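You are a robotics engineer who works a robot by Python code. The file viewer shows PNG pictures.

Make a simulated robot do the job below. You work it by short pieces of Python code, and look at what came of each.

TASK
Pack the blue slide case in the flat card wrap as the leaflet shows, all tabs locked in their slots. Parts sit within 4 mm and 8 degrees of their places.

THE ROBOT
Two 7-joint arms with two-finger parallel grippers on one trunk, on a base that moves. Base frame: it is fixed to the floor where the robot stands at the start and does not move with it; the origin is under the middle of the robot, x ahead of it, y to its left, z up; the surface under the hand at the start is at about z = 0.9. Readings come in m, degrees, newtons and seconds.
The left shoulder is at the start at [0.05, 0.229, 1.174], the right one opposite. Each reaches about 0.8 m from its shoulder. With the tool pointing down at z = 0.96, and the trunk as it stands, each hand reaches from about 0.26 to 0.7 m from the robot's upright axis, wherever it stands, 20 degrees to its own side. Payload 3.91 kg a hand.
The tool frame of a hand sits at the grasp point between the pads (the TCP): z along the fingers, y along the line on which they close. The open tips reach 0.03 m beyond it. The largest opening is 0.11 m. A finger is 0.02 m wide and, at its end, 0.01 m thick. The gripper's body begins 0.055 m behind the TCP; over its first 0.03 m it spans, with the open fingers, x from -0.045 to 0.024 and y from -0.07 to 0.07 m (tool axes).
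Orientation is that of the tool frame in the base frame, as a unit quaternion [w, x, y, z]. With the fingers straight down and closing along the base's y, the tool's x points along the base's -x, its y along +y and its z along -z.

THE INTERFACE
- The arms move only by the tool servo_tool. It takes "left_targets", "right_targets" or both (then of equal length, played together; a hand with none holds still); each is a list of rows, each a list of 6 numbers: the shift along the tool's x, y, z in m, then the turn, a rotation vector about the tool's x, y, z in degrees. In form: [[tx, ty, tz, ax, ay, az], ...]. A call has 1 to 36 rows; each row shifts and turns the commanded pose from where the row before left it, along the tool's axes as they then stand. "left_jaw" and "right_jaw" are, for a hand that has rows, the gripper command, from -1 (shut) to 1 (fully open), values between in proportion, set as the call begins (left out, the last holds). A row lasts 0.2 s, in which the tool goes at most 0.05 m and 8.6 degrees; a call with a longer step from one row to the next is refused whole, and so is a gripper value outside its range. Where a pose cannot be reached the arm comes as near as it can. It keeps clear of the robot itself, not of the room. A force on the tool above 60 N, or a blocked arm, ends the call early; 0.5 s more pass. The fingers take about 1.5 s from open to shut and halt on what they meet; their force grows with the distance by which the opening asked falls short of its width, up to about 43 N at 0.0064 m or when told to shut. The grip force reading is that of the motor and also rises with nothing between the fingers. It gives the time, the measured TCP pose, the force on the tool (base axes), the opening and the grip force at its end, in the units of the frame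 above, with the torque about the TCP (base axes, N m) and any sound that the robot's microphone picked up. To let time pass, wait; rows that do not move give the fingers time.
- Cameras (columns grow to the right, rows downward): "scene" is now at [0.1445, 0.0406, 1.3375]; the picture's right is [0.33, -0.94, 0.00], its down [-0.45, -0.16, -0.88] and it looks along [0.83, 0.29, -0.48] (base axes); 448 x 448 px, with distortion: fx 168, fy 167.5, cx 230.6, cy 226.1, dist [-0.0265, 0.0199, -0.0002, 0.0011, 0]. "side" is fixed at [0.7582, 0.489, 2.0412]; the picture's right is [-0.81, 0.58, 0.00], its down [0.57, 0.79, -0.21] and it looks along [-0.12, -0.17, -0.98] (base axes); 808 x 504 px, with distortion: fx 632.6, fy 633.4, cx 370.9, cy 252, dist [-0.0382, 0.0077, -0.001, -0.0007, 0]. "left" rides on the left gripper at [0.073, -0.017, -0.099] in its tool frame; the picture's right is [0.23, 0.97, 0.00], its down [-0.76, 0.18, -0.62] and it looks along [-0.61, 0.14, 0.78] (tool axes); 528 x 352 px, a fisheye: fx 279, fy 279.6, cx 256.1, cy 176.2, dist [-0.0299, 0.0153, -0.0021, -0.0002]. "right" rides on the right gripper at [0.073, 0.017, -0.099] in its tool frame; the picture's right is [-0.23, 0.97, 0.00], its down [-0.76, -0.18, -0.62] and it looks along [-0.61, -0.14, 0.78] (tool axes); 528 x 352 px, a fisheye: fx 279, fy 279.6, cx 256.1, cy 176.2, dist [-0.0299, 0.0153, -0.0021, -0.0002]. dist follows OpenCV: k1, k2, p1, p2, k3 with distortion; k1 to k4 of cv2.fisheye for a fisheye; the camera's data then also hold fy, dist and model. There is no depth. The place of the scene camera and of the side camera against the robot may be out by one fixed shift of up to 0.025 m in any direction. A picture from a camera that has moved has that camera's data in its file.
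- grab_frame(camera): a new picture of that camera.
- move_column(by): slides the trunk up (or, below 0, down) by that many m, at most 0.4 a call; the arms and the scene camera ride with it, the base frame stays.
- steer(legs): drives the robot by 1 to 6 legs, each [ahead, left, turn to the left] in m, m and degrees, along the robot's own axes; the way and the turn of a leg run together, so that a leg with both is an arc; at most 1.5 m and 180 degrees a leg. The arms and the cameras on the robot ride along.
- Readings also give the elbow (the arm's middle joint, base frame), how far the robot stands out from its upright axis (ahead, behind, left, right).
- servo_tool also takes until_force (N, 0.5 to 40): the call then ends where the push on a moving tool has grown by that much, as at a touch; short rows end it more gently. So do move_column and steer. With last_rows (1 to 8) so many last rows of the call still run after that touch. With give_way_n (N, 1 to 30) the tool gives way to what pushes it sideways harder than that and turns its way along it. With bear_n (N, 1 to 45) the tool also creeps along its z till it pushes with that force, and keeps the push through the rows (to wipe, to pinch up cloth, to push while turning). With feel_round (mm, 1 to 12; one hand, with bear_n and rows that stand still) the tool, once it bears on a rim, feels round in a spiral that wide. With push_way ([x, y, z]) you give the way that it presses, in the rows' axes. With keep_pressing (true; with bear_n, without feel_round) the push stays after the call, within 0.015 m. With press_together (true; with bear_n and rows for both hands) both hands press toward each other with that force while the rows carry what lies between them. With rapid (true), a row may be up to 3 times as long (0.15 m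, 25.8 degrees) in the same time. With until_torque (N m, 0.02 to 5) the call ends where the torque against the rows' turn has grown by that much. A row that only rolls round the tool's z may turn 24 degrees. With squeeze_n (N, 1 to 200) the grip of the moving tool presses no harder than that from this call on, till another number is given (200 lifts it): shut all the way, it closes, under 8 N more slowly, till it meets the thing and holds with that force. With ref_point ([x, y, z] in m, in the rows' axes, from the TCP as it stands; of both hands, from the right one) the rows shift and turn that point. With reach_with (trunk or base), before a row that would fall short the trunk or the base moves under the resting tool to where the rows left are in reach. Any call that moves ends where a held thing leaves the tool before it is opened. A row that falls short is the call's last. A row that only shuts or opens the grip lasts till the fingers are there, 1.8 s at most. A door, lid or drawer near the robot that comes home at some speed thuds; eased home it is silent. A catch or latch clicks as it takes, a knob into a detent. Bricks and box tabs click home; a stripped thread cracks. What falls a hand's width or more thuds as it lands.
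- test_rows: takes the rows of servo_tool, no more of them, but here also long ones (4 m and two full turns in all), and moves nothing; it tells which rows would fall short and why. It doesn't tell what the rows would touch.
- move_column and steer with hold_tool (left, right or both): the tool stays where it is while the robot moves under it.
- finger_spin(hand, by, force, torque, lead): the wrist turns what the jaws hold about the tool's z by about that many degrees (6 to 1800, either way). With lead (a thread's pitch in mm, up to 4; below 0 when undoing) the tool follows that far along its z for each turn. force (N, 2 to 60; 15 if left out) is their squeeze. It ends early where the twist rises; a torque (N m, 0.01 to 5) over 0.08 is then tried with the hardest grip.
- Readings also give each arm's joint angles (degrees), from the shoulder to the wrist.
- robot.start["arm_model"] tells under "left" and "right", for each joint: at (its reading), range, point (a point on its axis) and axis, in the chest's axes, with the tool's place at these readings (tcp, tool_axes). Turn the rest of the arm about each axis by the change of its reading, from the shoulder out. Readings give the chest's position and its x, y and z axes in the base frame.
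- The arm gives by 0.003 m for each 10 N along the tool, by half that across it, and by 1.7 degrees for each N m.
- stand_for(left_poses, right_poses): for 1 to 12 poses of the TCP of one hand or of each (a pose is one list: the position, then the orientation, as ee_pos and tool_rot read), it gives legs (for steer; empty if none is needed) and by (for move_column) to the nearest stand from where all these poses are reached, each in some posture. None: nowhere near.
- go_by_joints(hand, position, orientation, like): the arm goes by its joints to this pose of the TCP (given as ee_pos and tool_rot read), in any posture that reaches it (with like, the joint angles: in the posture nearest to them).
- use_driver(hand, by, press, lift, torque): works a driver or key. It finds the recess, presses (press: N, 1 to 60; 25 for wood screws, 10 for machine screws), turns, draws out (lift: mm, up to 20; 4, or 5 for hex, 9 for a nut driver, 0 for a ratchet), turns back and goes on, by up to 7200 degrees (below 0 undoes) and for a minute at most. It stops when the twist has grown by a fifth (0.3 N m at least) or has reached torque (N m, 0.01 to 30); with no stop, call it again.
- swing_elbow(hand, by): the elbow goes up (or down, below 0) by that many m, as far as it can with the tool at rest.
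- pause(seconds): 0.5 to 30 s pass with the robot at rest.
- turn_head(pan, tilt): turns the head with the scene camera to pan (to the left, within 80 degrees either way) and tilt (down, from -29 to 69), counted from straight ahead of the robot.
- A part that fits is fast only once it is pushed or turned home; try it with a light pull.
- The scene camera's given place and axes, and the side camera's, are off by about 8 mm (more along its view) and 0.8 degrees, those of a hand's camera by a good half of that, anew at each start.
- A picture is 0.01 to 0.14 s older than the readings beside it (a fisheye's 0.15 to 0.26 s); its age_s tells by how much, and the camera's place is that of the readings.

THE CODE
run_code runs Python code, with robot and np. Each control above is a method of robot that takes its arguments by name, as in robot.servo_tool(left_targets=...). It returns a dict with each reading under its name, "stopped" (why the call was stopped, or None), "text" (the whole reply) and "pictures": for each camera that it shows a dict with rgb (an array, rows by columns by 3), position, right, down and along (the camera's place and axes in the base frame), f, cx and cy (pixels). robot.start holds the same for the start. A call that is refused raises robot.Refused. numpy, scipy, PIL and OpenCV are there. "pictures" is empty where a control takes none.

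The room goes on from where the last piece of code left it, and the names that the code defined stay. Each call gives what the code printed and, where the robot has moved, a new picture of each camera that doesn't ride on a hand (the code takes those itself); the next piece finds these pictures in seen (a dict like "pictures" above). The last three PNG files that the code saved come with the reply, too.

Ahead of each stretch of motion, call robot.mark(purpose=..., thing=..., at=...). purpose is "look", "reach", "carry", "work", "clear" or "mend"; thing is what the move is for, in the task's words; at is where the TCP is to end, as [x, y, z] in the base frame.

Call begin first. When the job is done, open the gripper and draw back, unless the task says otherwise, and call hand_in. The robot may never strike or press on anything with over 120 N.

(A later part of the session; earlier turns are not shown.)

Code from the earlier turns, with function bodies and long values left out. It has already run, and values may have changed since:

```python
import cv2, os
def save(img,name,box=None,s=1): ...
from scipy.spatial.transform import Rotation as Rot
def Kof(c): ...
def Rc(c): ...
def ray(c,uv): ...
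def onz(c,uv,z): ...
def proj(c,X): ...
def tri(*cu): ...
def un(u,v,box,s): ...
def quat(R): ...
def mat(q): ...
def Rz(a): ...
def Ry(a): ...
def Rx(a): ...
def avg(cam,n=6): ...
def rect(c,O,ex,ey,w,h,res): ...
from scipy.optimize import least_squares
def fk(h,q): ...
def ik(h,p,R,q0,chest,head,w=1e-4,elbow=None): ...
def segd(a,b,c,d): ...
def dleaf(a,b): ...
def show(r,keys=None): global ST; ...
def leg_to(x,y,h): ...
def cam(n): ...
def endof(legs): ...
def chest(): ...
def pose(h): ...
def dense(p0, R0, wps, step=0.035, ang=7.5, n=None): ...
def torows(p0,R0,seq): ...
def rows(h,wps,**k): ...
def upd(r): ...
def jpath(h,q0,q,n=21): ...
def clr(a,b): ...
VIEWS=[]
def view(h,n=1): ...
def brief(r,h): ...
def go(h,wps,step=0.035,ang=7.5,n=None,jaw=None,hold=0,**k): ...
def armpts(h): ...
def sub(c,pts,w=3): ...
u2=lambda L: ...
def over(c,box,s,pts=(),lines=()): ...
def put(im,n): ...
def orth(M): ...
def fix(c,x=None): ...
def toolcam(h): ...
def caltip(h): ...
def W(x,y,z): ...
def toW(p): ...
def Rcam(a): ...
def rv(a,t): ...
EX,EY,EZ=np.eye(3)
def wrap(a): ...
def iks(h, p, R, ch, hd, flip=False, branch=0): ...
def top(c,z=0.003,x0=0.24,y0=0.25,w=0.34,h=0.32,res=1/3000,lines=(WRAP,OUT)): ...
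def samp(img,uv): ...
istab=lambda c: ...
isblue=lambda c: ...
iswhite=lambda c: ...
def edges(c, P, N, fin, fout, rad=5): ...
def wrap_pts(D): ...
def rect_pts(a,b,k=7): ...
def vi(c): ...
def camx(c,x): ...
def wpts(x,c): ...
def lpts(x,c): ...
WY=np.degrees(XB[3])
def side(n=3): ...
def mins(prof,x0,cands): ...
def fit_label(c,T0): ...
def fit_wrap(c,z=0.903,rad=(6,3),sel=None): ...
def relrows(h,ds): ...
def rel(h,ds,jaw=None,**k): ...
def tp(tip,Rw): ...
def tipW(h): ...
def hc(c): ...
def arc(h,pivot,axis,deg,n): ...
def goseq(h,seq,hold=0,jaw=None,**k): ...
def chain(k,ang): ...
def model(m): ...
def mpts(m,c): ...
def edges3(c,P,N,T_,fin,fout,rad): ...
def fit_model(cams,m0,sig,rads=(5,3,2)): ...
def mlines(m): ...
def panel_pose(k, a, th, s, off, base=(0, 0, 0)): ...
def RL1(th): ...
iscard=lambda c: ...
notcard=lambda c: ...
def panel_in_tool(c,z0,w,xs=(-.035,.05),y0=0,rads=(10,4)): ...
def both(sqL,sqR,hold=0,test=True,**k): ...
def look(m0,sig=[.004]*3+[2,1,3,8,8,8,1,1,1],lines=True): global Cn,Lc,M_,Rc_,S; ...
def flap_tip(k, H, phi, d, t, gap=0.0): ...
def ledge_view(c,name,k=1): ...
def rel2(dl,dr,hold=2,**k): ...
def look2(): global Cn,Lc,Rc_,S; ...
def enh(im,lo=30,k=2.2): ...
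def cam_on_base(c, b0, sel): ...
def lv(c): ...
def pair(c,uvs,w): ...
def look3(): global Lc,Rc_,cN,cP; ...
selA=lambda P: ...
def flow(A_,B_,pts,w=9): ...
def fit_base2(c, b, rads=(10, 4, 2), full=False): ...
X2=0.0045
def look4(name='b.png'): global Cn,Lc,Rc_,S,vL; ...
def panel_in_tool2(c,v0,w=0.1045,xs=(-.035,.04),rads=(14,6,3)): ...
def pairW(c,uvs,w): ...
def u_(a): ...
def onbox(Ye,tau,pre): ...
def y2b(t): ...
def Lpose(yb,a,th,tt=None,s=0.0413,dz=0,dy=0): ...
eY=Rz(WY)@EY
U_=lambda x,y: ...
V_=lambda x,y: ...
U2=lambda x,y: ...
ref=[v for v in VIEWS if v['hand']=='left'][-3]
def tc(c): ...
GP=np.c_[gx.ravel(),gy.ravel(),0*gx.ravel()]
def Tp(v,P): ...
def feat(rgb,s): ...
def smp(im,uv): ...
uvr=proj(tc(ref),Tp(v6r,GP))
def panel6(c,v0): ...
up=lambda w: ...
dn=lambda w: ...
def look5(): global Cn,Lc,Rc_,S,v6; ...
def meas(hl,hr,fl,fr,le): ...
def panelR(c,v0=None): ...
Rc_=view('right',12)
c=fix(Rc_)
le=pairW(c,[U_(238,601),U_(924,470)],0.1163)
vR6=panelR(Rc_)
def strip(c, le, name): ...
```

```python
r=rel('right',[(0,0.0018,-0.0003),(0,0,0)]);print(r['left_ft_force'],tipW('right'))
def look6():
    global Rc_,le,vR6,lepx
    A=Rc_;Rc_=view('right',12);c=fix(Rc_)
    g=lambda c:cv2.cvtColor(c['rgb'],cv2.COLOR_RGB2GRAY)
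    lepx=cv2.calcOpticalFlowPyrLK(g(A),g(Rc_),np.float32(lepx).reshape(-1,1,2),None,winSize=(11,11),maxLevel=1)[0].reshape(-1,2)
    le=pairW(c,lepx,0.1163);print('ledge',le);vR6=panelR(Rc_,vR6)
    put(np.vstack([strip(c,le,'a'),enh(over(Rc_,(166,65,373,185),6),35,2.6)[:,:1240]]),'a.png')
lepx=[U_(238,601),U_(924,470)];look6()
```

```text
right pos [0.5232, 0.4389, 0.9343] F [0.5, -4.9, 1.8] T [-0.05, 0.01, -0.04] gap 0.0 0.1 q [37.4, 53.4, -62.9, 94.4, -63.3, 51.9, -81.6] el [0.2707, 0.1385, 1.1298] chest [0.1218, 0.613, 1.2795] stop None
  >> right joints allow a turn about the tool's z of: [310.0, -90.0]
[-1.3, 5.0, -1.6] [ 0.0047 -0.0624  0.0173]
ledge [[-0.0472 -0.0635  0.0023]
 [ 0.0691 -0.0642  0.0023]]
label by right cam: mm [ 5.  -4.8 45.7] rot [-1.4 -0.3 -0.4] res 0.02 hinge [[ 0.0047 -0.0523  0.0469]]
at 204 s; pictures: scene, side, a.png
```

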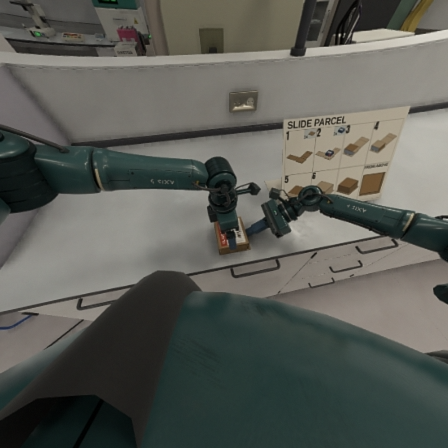

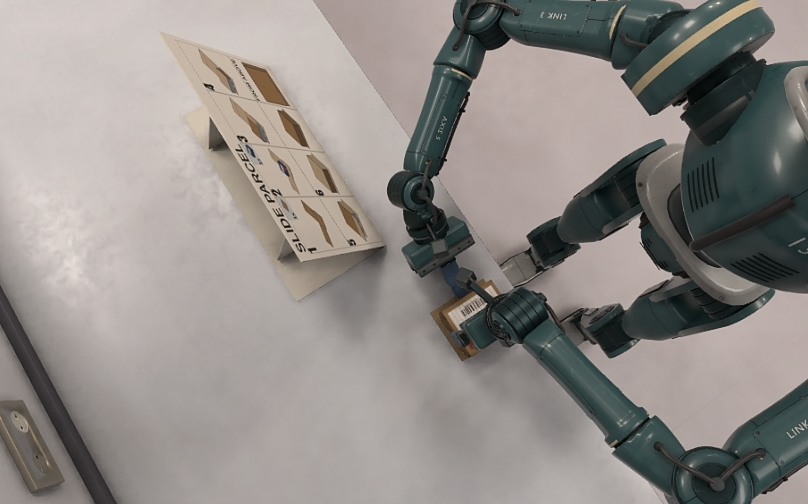

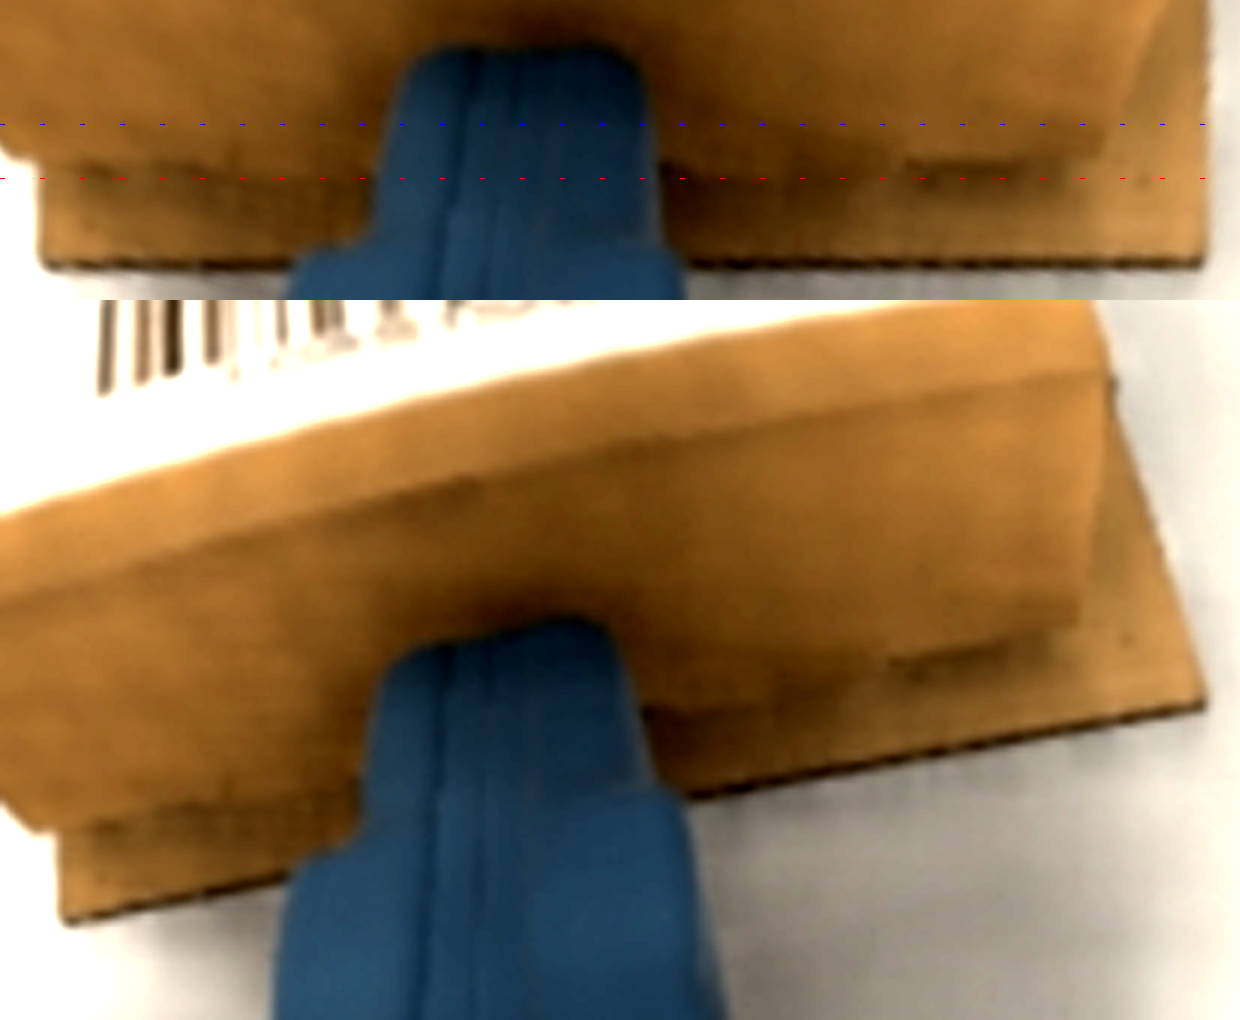

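```python
H2b=np.array([X2,0.0365,0.0406])
pR,RR_=pose('right')
r=both(arc('left',H2b,(1,0,0),0.8,1),[(pR+eY*0.0014-EZ*0.0013,RR_)],hold=1)
look6()
```

```text
left pos [0.5275, 0.5229, 0.9715] F [0.2, 4.6, -1.5] T [0.2, 0.02, 0.03] gap 0.1024 42.4 q [85.3, 4.1, -106.3, 86.5, -93.6, 68.5, -5.5] el [0.4955, 0.8231, 1.2494] chest [0.1216, 0.6129, 1.2795] stop None
  >> left joints allow a turn about the tool's z of: [160.0, -180.0]
  >> right joints allow a turn about the tool's z of: [310.0, -90.0]
right pos [0.5235, 0.4401, 0.933] F [-1.1, -5.0, 0.6] T [0.0, -0.02, 0.0] gap 0.0 0.2 q [37.4, 53.1, -63.0, 94.1, -63.3, 52.0, -81.6] el [0.2699, 0.1374, 1.1254] chest [0.1216, 0.6129, 1.2795] stop None
  >> left joints allow a turn about the tool's z of: [160.0, -180.0]
  >> right joints allow a turn about the tool's z of: [310.0, -90.0]
tips [ 0.0059 -0.0055  0.0416] [ 0.0048 -0.0612  0.016 ]
ledge [[-0.0474 -0.066   0.0023]
 [ 0.0689 -0.0664  0.0023]]
label by right cam: mm [ 5.  -7.3 46. ] rot [-1.1 -0.2 -0.3] res 0.019 hinge [[ 0.0047 -0.0548  0.0469]]
at 205 s; pictures: scene, side, a.png
```

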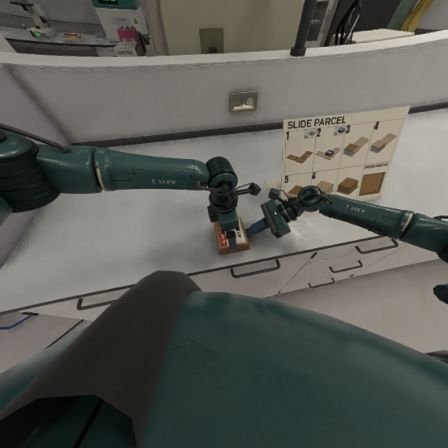

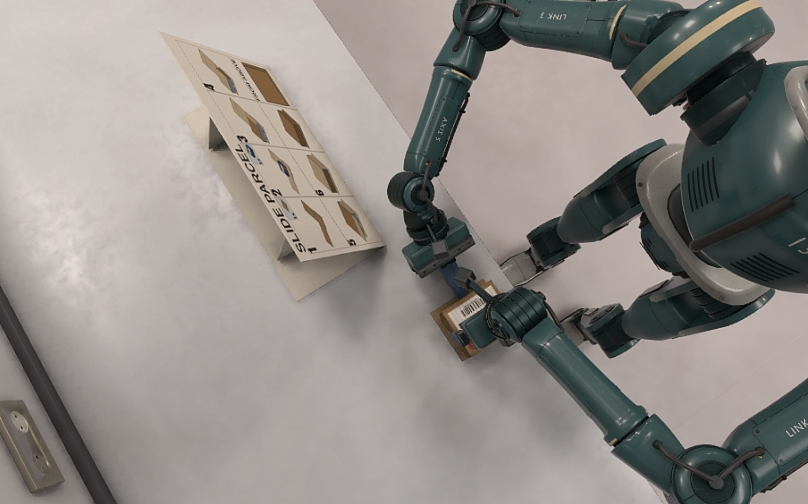

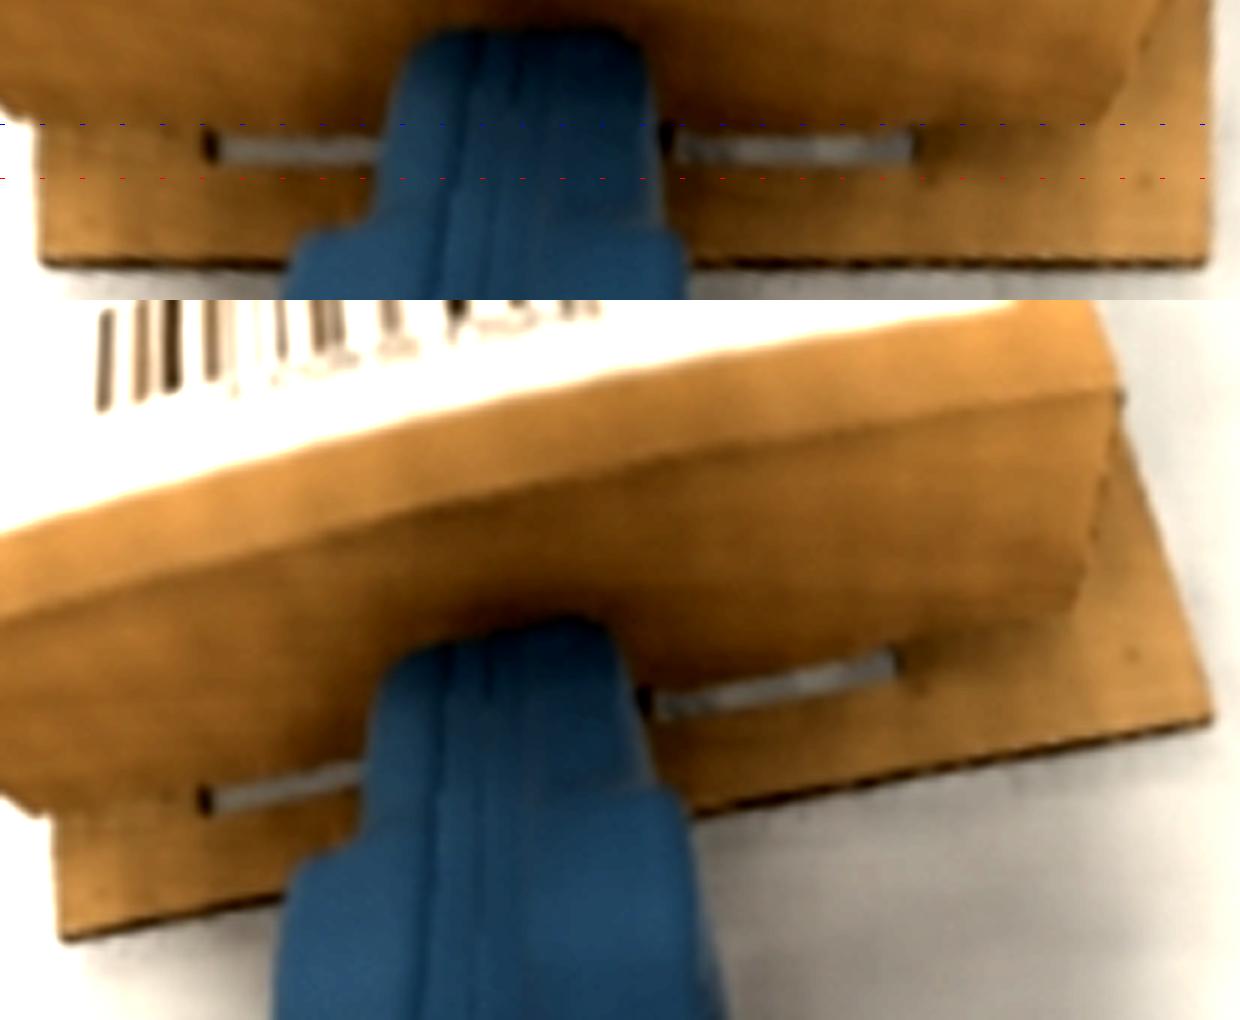

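```python
pR,RR_=pose('right')
sqR=[(pR-eY*y-EZ*z,RR_) for y,z in [(0.0006,0.001),(0.0007,0.0022),(0.0007,0.0035)]]
robot.mark(purpose='work',thing='tabs of the FOLD LAST arm into their slots',at=[float(x) for x in sqR[-1][0]])
r=both(arc('left',H2b,(1,0,0),3.0,3),sqR,hold=2)
look6()
```

```text
left pos [0.5278, 0.5205, 0.9729] F [-0.7, 5.3, 3.5] T [-0.13, -0.09, -0.04] gap 0.1024 43.6 q [85.7, 2.3, -106.5, 84.8, -92.8, 70.5, -5.5] el [0.4947, 0.8119, 1.2492] chest [0.1211, 0.6132, 1.2796] stop None
  >> left joints allow a turn about the tool's z of: [160.0, -180.0]
  >> right joints allow a turn about the tool's z of: [310.0, -90.0]
right pos [0.5238, 0.4415, 0.932] F [1.4, -6.4, 2.7] T [0.03, -0.02, -0.02] gap 0.0 0.6 q [37.0, 53.1, -62.8, 93.9, -63.1, 51.7, -82.2] el [0.2711, 0.138, 1.1235] chest [0.1211, 0.6132, 1.2796] stop None
  >> left joints allow a turn about the tool's z of: [160.0, -180.0]
  >> right joints allow a turn about the tool's z of: [310.0, -90.0]
tips [ 0.0062 -0.0067  0.0429] [ 0.0052 -0.0598  0.0151]
ledge [[-0.0462 -0.0653  0.0006]
 [ 0.0701 -0.0658  0.0006]]
label by right cam: mm [ 6.  -8.1 45.4] rot [ 1.3 -0.3 -0.3] res 0.015 hinge [[ 0.0057 -0.0556  0.0444]]
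at 206 s; pictures: scene, side, a.png
```

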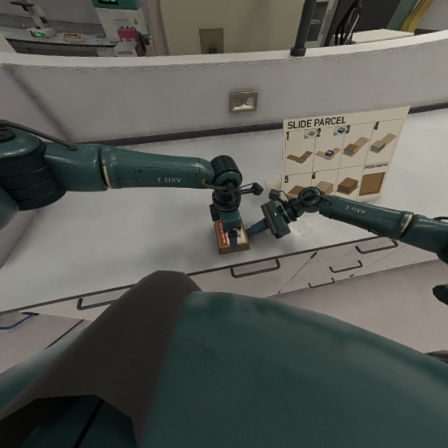

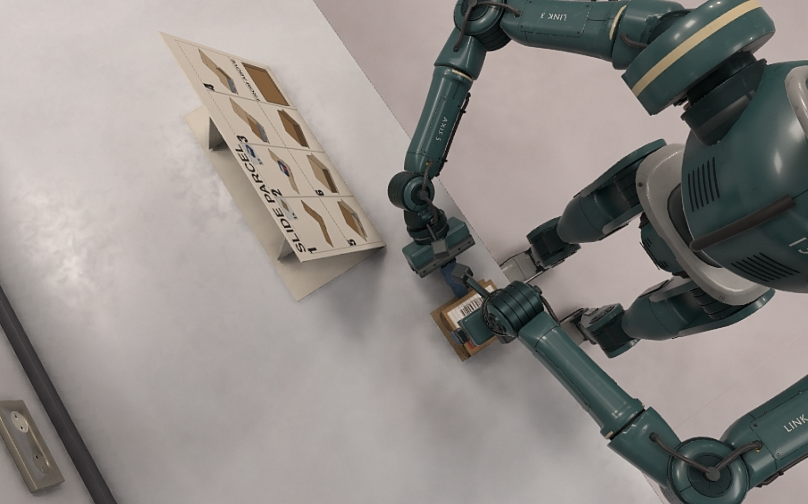

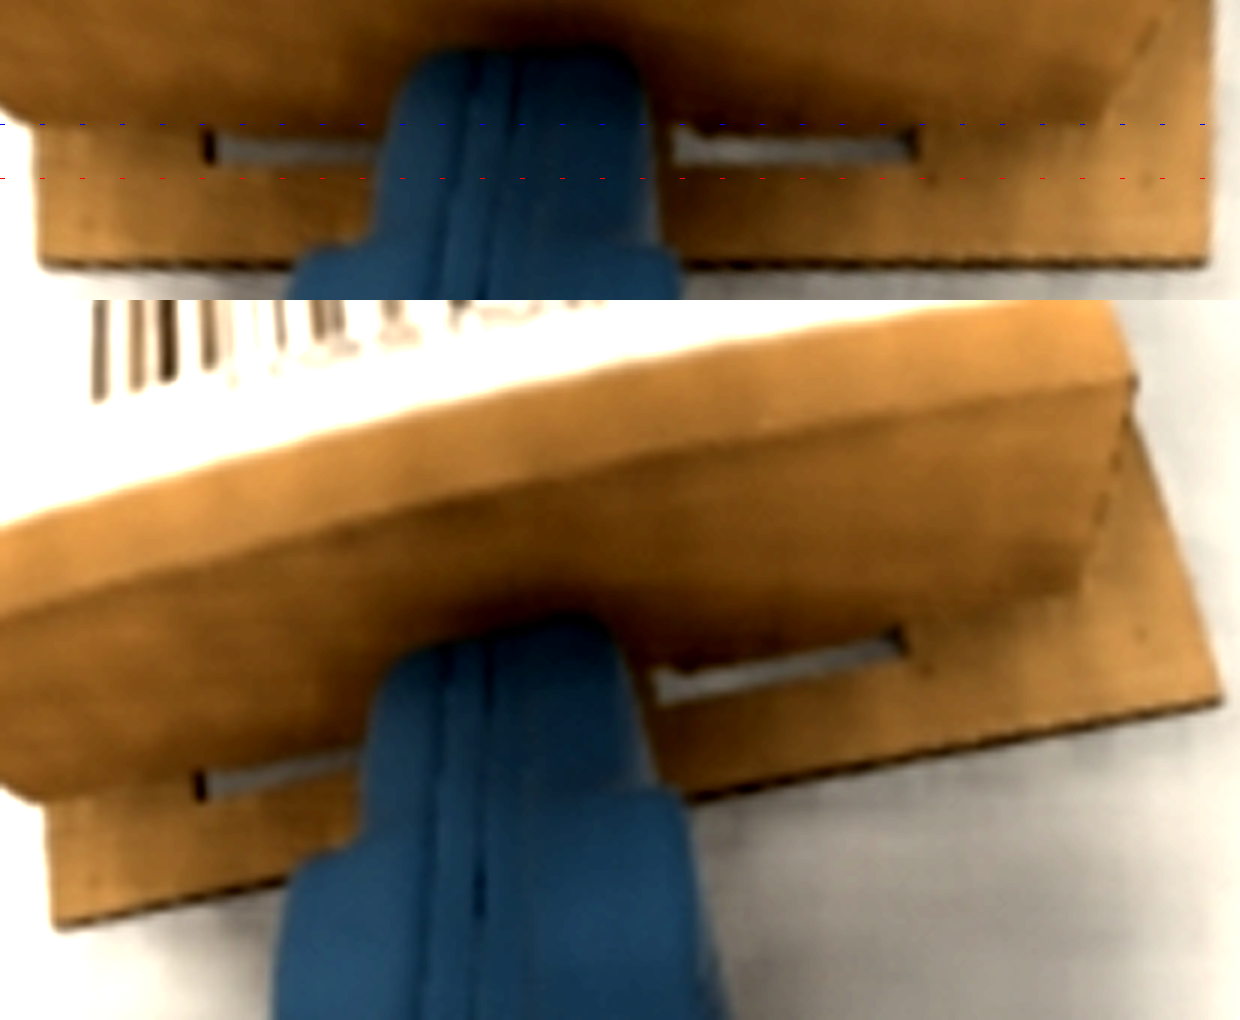

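```python
pR,RR_=pose('right')
sqR=[(pR-eY*y,RR_) for y in (0.0007,0.0014,0.0021)]
r=both(arc('left',(X2,-0.054,0.0435),(1,0,0),-1.2,3),sqR,hold=2)
look6()
```

```text
left pos [0.5282, 0.52, 0.972] F [0.0, 5.7, 3.6] T [-0.06, 0.08, -0.04] gap 0.1024 42.9 q [85.4, 2.9, -106.4, 85.3, -93.1, 69.7, -5.6] el [0.4925, 0.817, 1.2481] chest [0.1213, 0.6134, 1.2795] stop None
  >> left joints allow a turn about the tool's z of: [160.0, -180.0]
  >> right joints allow a turn about the tool's z of: [310.0, -90.0]
right pos [0.5236, 0.4395, 0.9278] F [0.9, -1.8, 0.6] T [0.0, 0.02, -0.04] gap 0.0 0.0 q [36.9, 52.9, -62.8, 93.5, -63.0, 52.0, -82.5] el [0.2699, 0.1382, 1.1265] chest [0.1213, 0.6134, 1.2795] stop None
  >> left joints allow a turn about the tool's z of: [160.0, -180.0]
  >> right joints allow a turn about the tool's z of: [310.0, -90.0]
tips [ 0.0067 -0.0077  0.0421] [ 0.005  -0.0618  0.0109]
ledge [[-0.0468 -0.0654  0.0018]
 [ 0.0695 -0.0661  0.0018]]
label by right cam: mm [ 5.5 -7.7 45.6] rot [ 0.3 -0.2 -0.3] res 0.016 hinge [[ 0.0053 -0.0552  0.0453]]
at 207 s; pictures: scene, side, a.png
```

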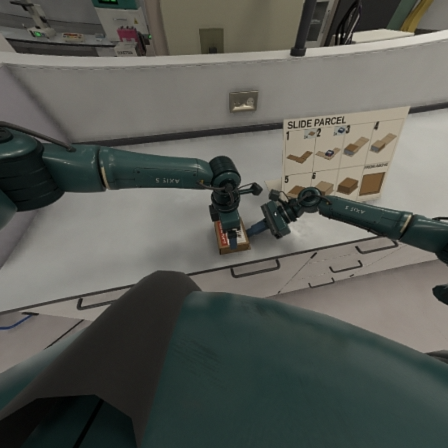

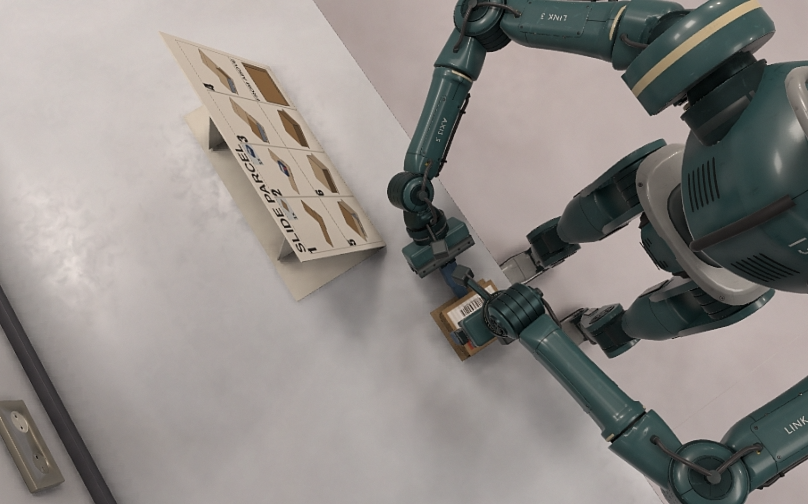

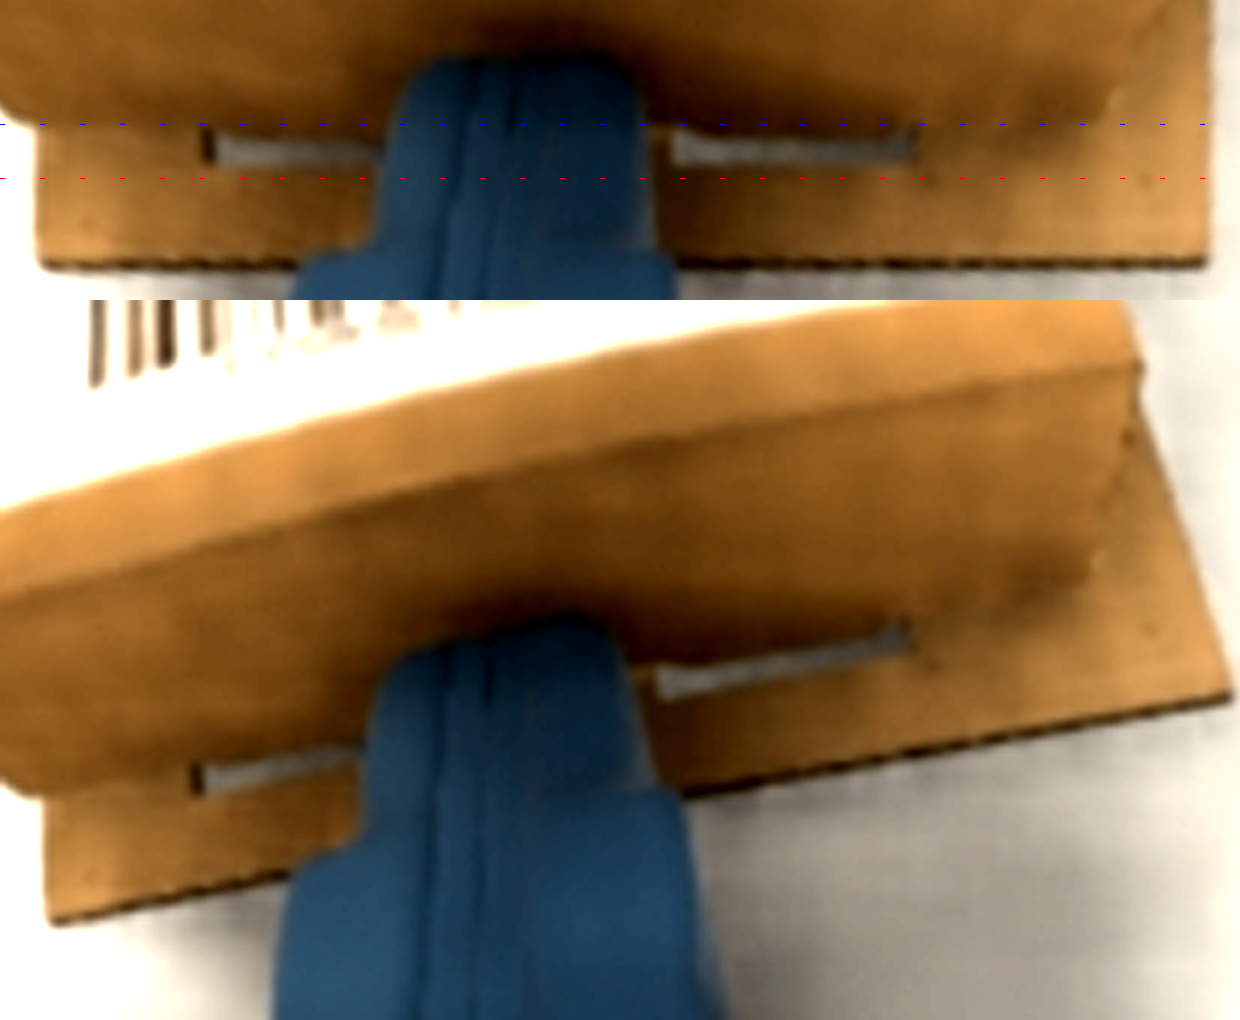

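```python
r=rel('right',[(0,-0.0005,0.0001)]*3+[(0,0,0)]*2);print(r['left_ft_force'],r['left_torque'],tipW('right'))
look6()
```

```text
right pos [0.5241, 0.4395, 0.9293] F [0.8, -2.1, -0.2] T [-0.05, -0.03, -0.06] gap 0.0 0.1 q [36.8, 53.0, -62.8, 93.4, -62.9, 52.1, -82.8] el [0.2699, 0.1382, 1.1265] chest [0.1215, 0.6133, 1.2795] stop None
  >> right joints allow a turn about the tool's z of: [310.0, -90.0]
[0.4, 3.8, 4.2] [-0.11, 0.05, 0.0] [ 0.0055 -0.0618  0.0124]
ledge [[-0.0465 -0.0668  0.0017]
 [ 0.0698 -0.0675  0.0017]]
label by right cam: mm [ 5.8 -9.  45.3] rot [ 0.2 -0.2 -0.4] res 0.016 hinge [[ 0.0055 -0.0565  0.0451]]
at 208 s; pictures: scene, side, a.png
```

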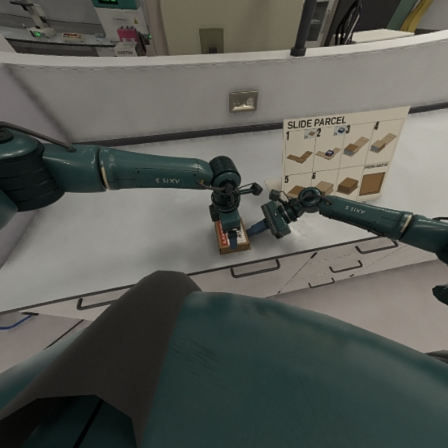

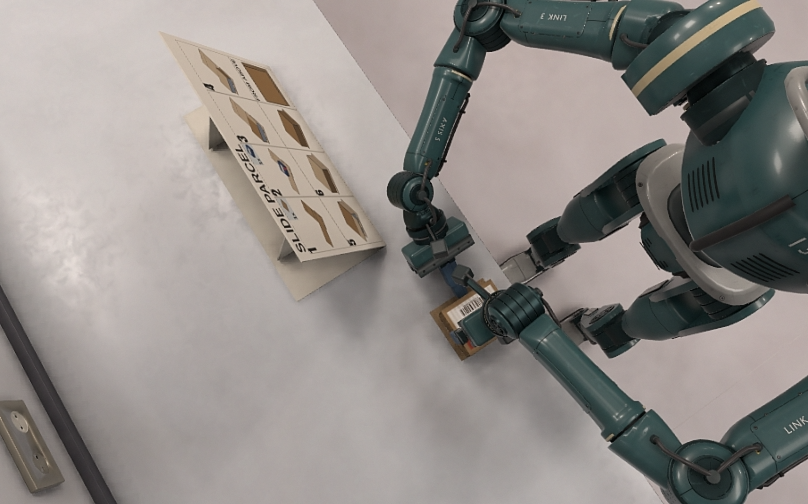

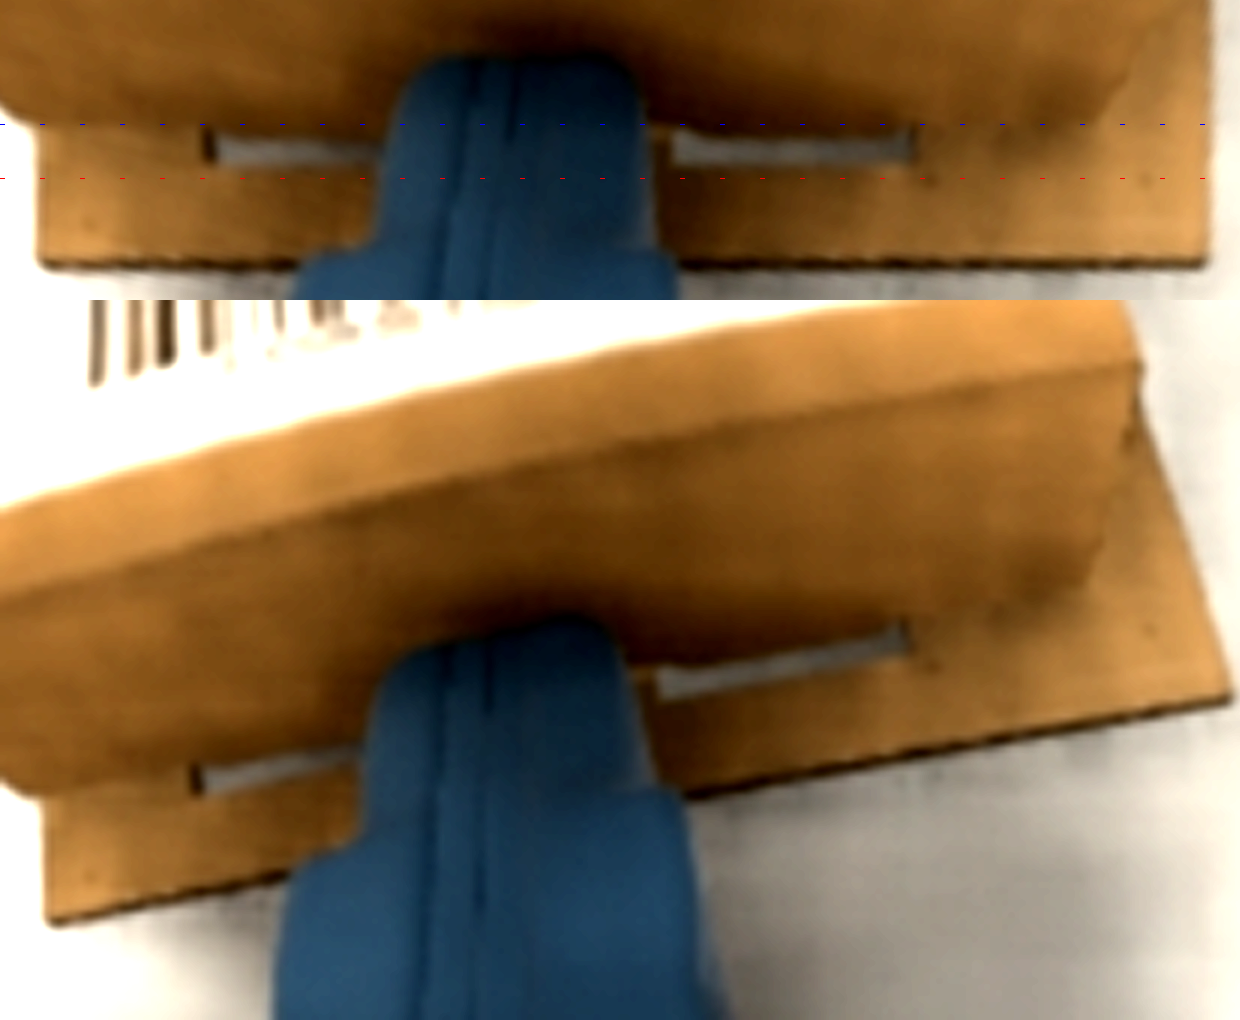

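```python
pR,RR_=pose('right')
sqR=[(pR-eY*y,RR_) for y in (0.0003,0.0006,0.0009)]
r=both(arc('left',H2b,(1,0,0),-0.7,3),sqR,hold=3)
look6()
```

```text
left pos [0.5277, 0.5197, 0.9709] F [0.6, 2.3, 2.3] T [-0.16, 0.0, 0.04] gap 0.1024 42.7 q [85.2, 3.4, -106.3, 85.8, -93.4, 69.0, -5.4] el [0.4957, 0.8215, 1.2483] chest [0.1215, 0.6132, 1.2795] stop None
  >> left joints allow a turn about the tool's z of: [160.0, -180.0]
  >> right joints allow a turn about the tool's z of: [310.0, -90.0]
right pos [0.5251, 0.4395, 0.9294] F [-0.2, -0.9, -0.5] T [-0.01, 0.0, -0.02] gap 0.0 0.0 q [36.9, 52.9, -62.7, 93.2, -62.8, 52.3, -82.9] el [0.2699, 0.1382, 1.1265] chest [0.1215, 0.6132, 1.2795] stop None
  >> left joints allow a turn about the tool's z of: [160.0, -180.0]
  >> right joints allow a turn about the tool's z of: [310.0, -90.0]
tips [ 0.0062 -0.0085  0.041 ] [ 0.0065 -0.0617  0.0125]
ledge [[-0.048  -0.068   0.003 ]
 [ 0.0683 -0.0685  0.003 ]]
label by right cam: mm [ 4.1 -9.3 45.6] rot [-0.5 -0.2 -0.2] res 0.017 hinge [[ 0.0039 -0.0568  0.046 ]]
at 209 s; pictures: scene, side, a.png
```

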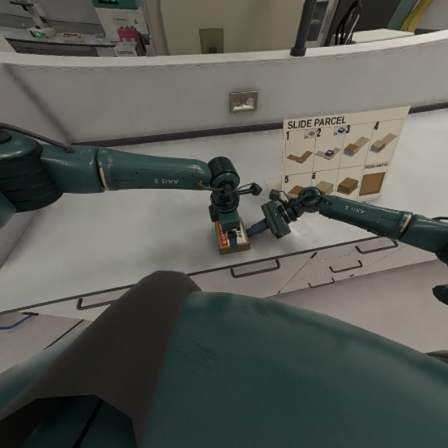

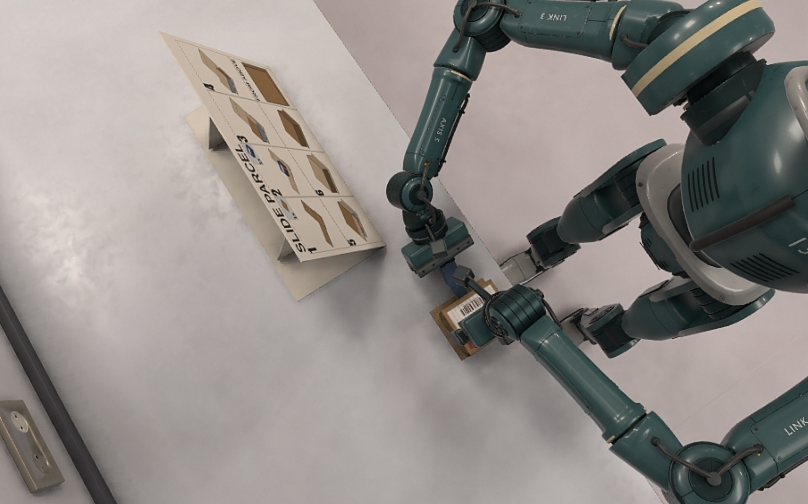

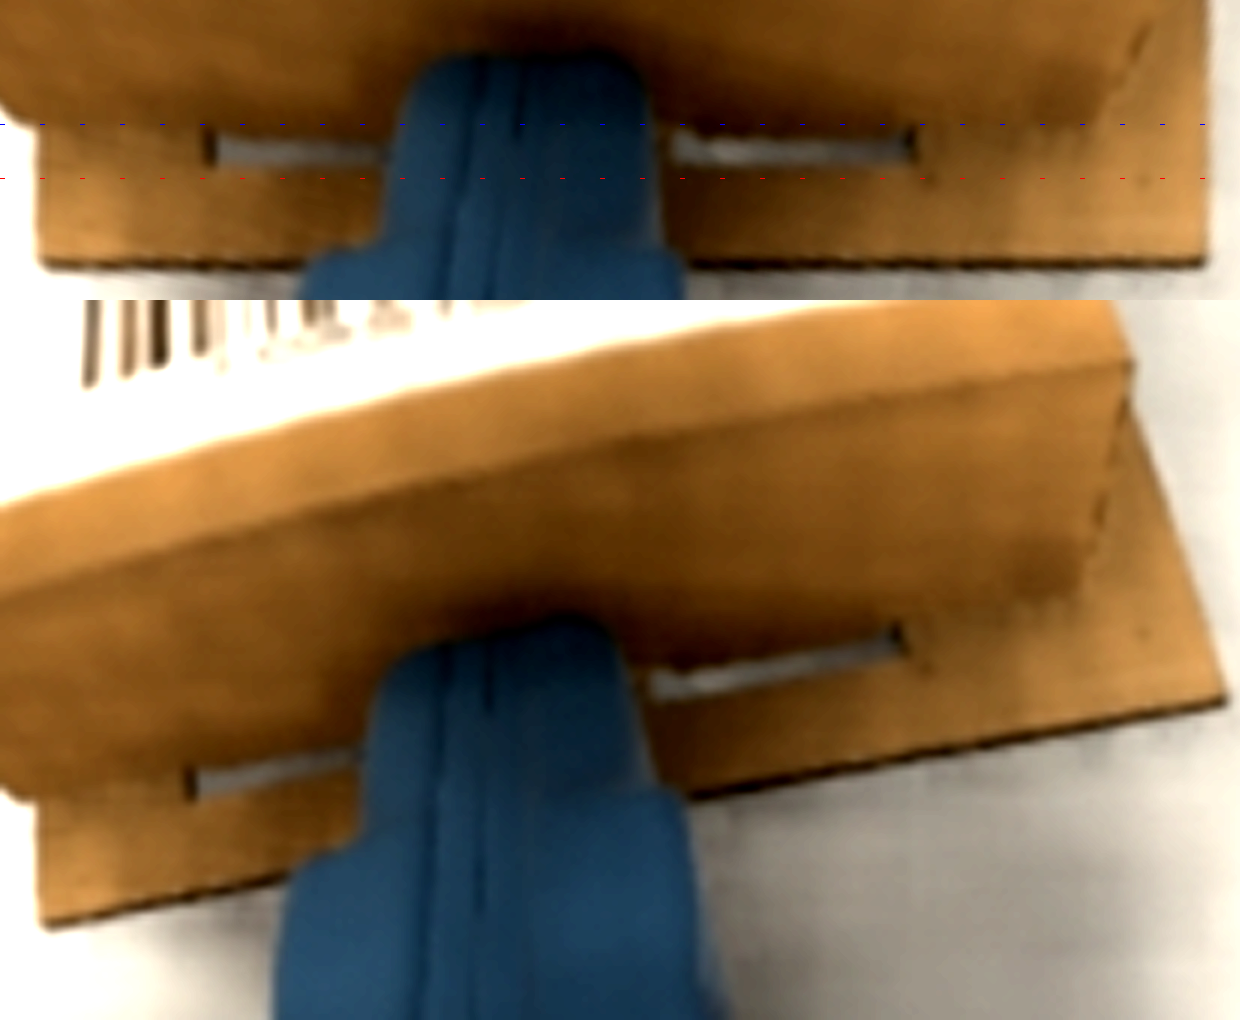

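```python
r=goseq('left',arc('left',(X2,-0.008,0.044),(1,0,0),-1.5,3),hold=3);print(r['right_ft_force'])
look6()
```

```text
left pos [0.5284, 0.5218, 0.9708] F [0.5, 2.1, 2.7] T [0.17, -0.06, -0.01] gap 0.1024 43.2 q [85.0, 4.2, -106.2, 86.4, -93.8, 68.2, -5.4] el [0.4898, 0.8214, 1.2451] chest [0.1215, 0.613, 1.2795] stop None
  >> left joints allow a turn about the tool's z of: [160.0, -180.0]
tip [ 0.0068 -0.0068  0.0409]
[-0.7, -1.9, 1.1]
ledge [[-0.0482 -0.0665  0.0017]
 [ 0.0681 -0.0668  0.0017]]
label by right cam: mm [ 4.  -6.9 43.9] rot [-1.4 -0.2 -0.1] res 0.019 hinge [[ 0.0039 -0.0544  0.045 ]]
at 211 s; pictures: scene, side, a.png
```

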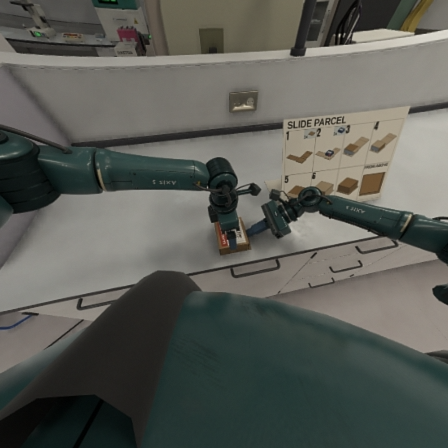

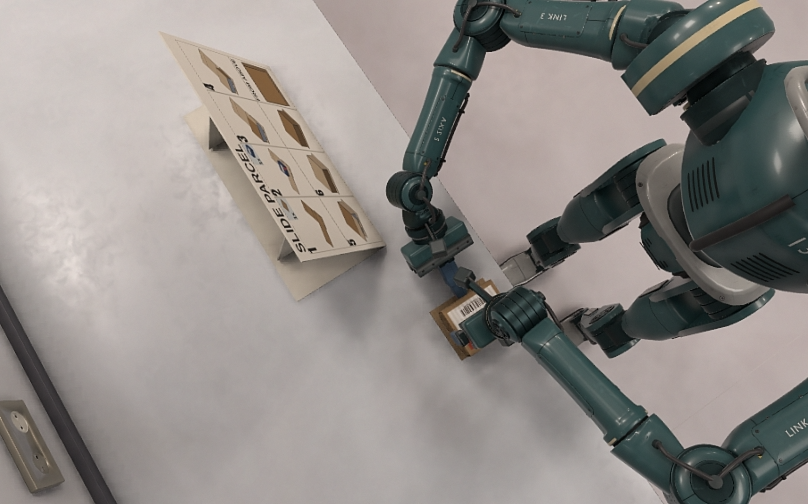

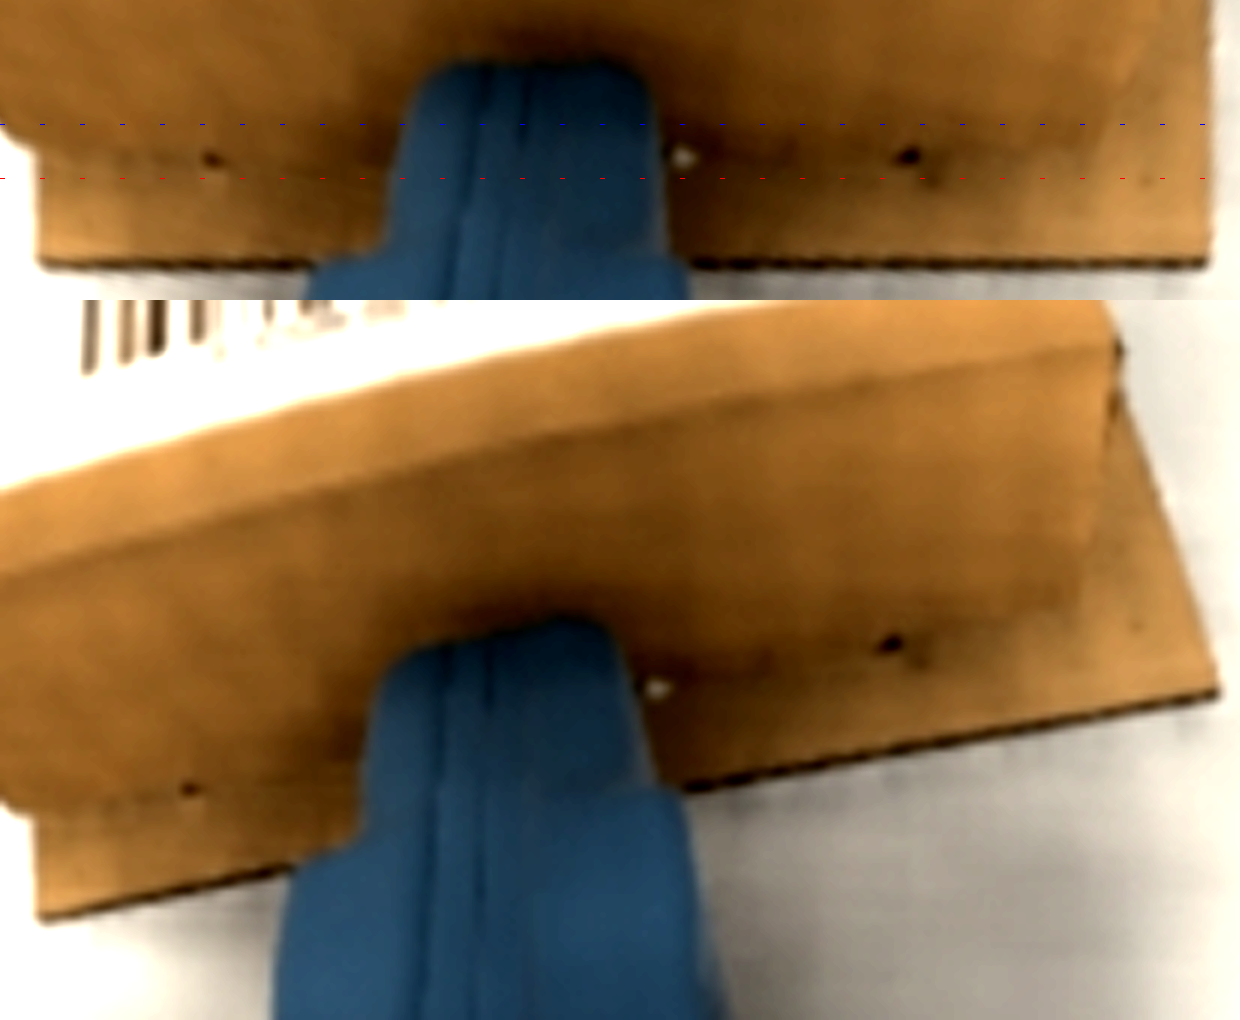

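```python
pR,RR_=pose('right')
sqR=[(pR+eY*y,RR_) for y in (0.0006,0.0006,0.0006,0.0006)]
sqL=arc('left',H2b,(1,0,0),3.2,4)
sqL=[(p-EZ*0.0002*(i+1),R) for i,(p,R) in enumerate(sqL)]
robot.mark(purpose='work',thing='tabs of the FOLD LAST arm into their slots',at=[float(x) for x in sqL[-1][0]])
r=both(sqL,sqR,hold=3)
look6()
```

```text
left pos [0.5287, 0.5202, 0.9694] F [-0.6, 3.4, 4.9] T [-0.23, -0.18, -0.1] gap 0.1024 42.9 q [85.2, 2.5, -106.6, 84.7, -93.2, 69.9, -5.6] el [0.4904, 0.8128, 1.2492] chest [0.1214, 0.613, 1.2795] stop None
  >> left joints allow a turn about the tool's z of: [160.0, -180.0]
  >> right joints allow a turn about the tool's z of: [310.0, -90.0]
  >> heard: click, click
right pos [0.5231, 0.4374, 0.9285] F [1.3, -3.8, -1.9] T [-0.09, 0.0, -0.04] gap 0.0 0.3 q [36.9, 53.0, -62.8, 93.3, -63.1, 52.1, -82.6] el [0.2699, 0.1382, 1.1265] chest [0.1214, 0.613, 1.2795] stop None
  >> left joints allow a turn about the tool's z of: [160.0, -180.0]
  >> right joints allow a turn about the tool's z of: [310.0, -90.0]
  >> heard: click, click
tips [ 0.0071 -0.0072  0.0394] [ 0.0046 -0.064   0.0115]
ledge [[-0.0474 -0.0663  0.0018]
 [ 0.0689 -0.0672  0.0018]]
label by right cam: mm [ 5.1 -7.8 42.7] rot [ 0.6 -0.2 -0.5] res 0.016 hinge [[ 0.0047 -0.0553  0.0421]]
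at 212 s; pictures: scene, side, a.png
```

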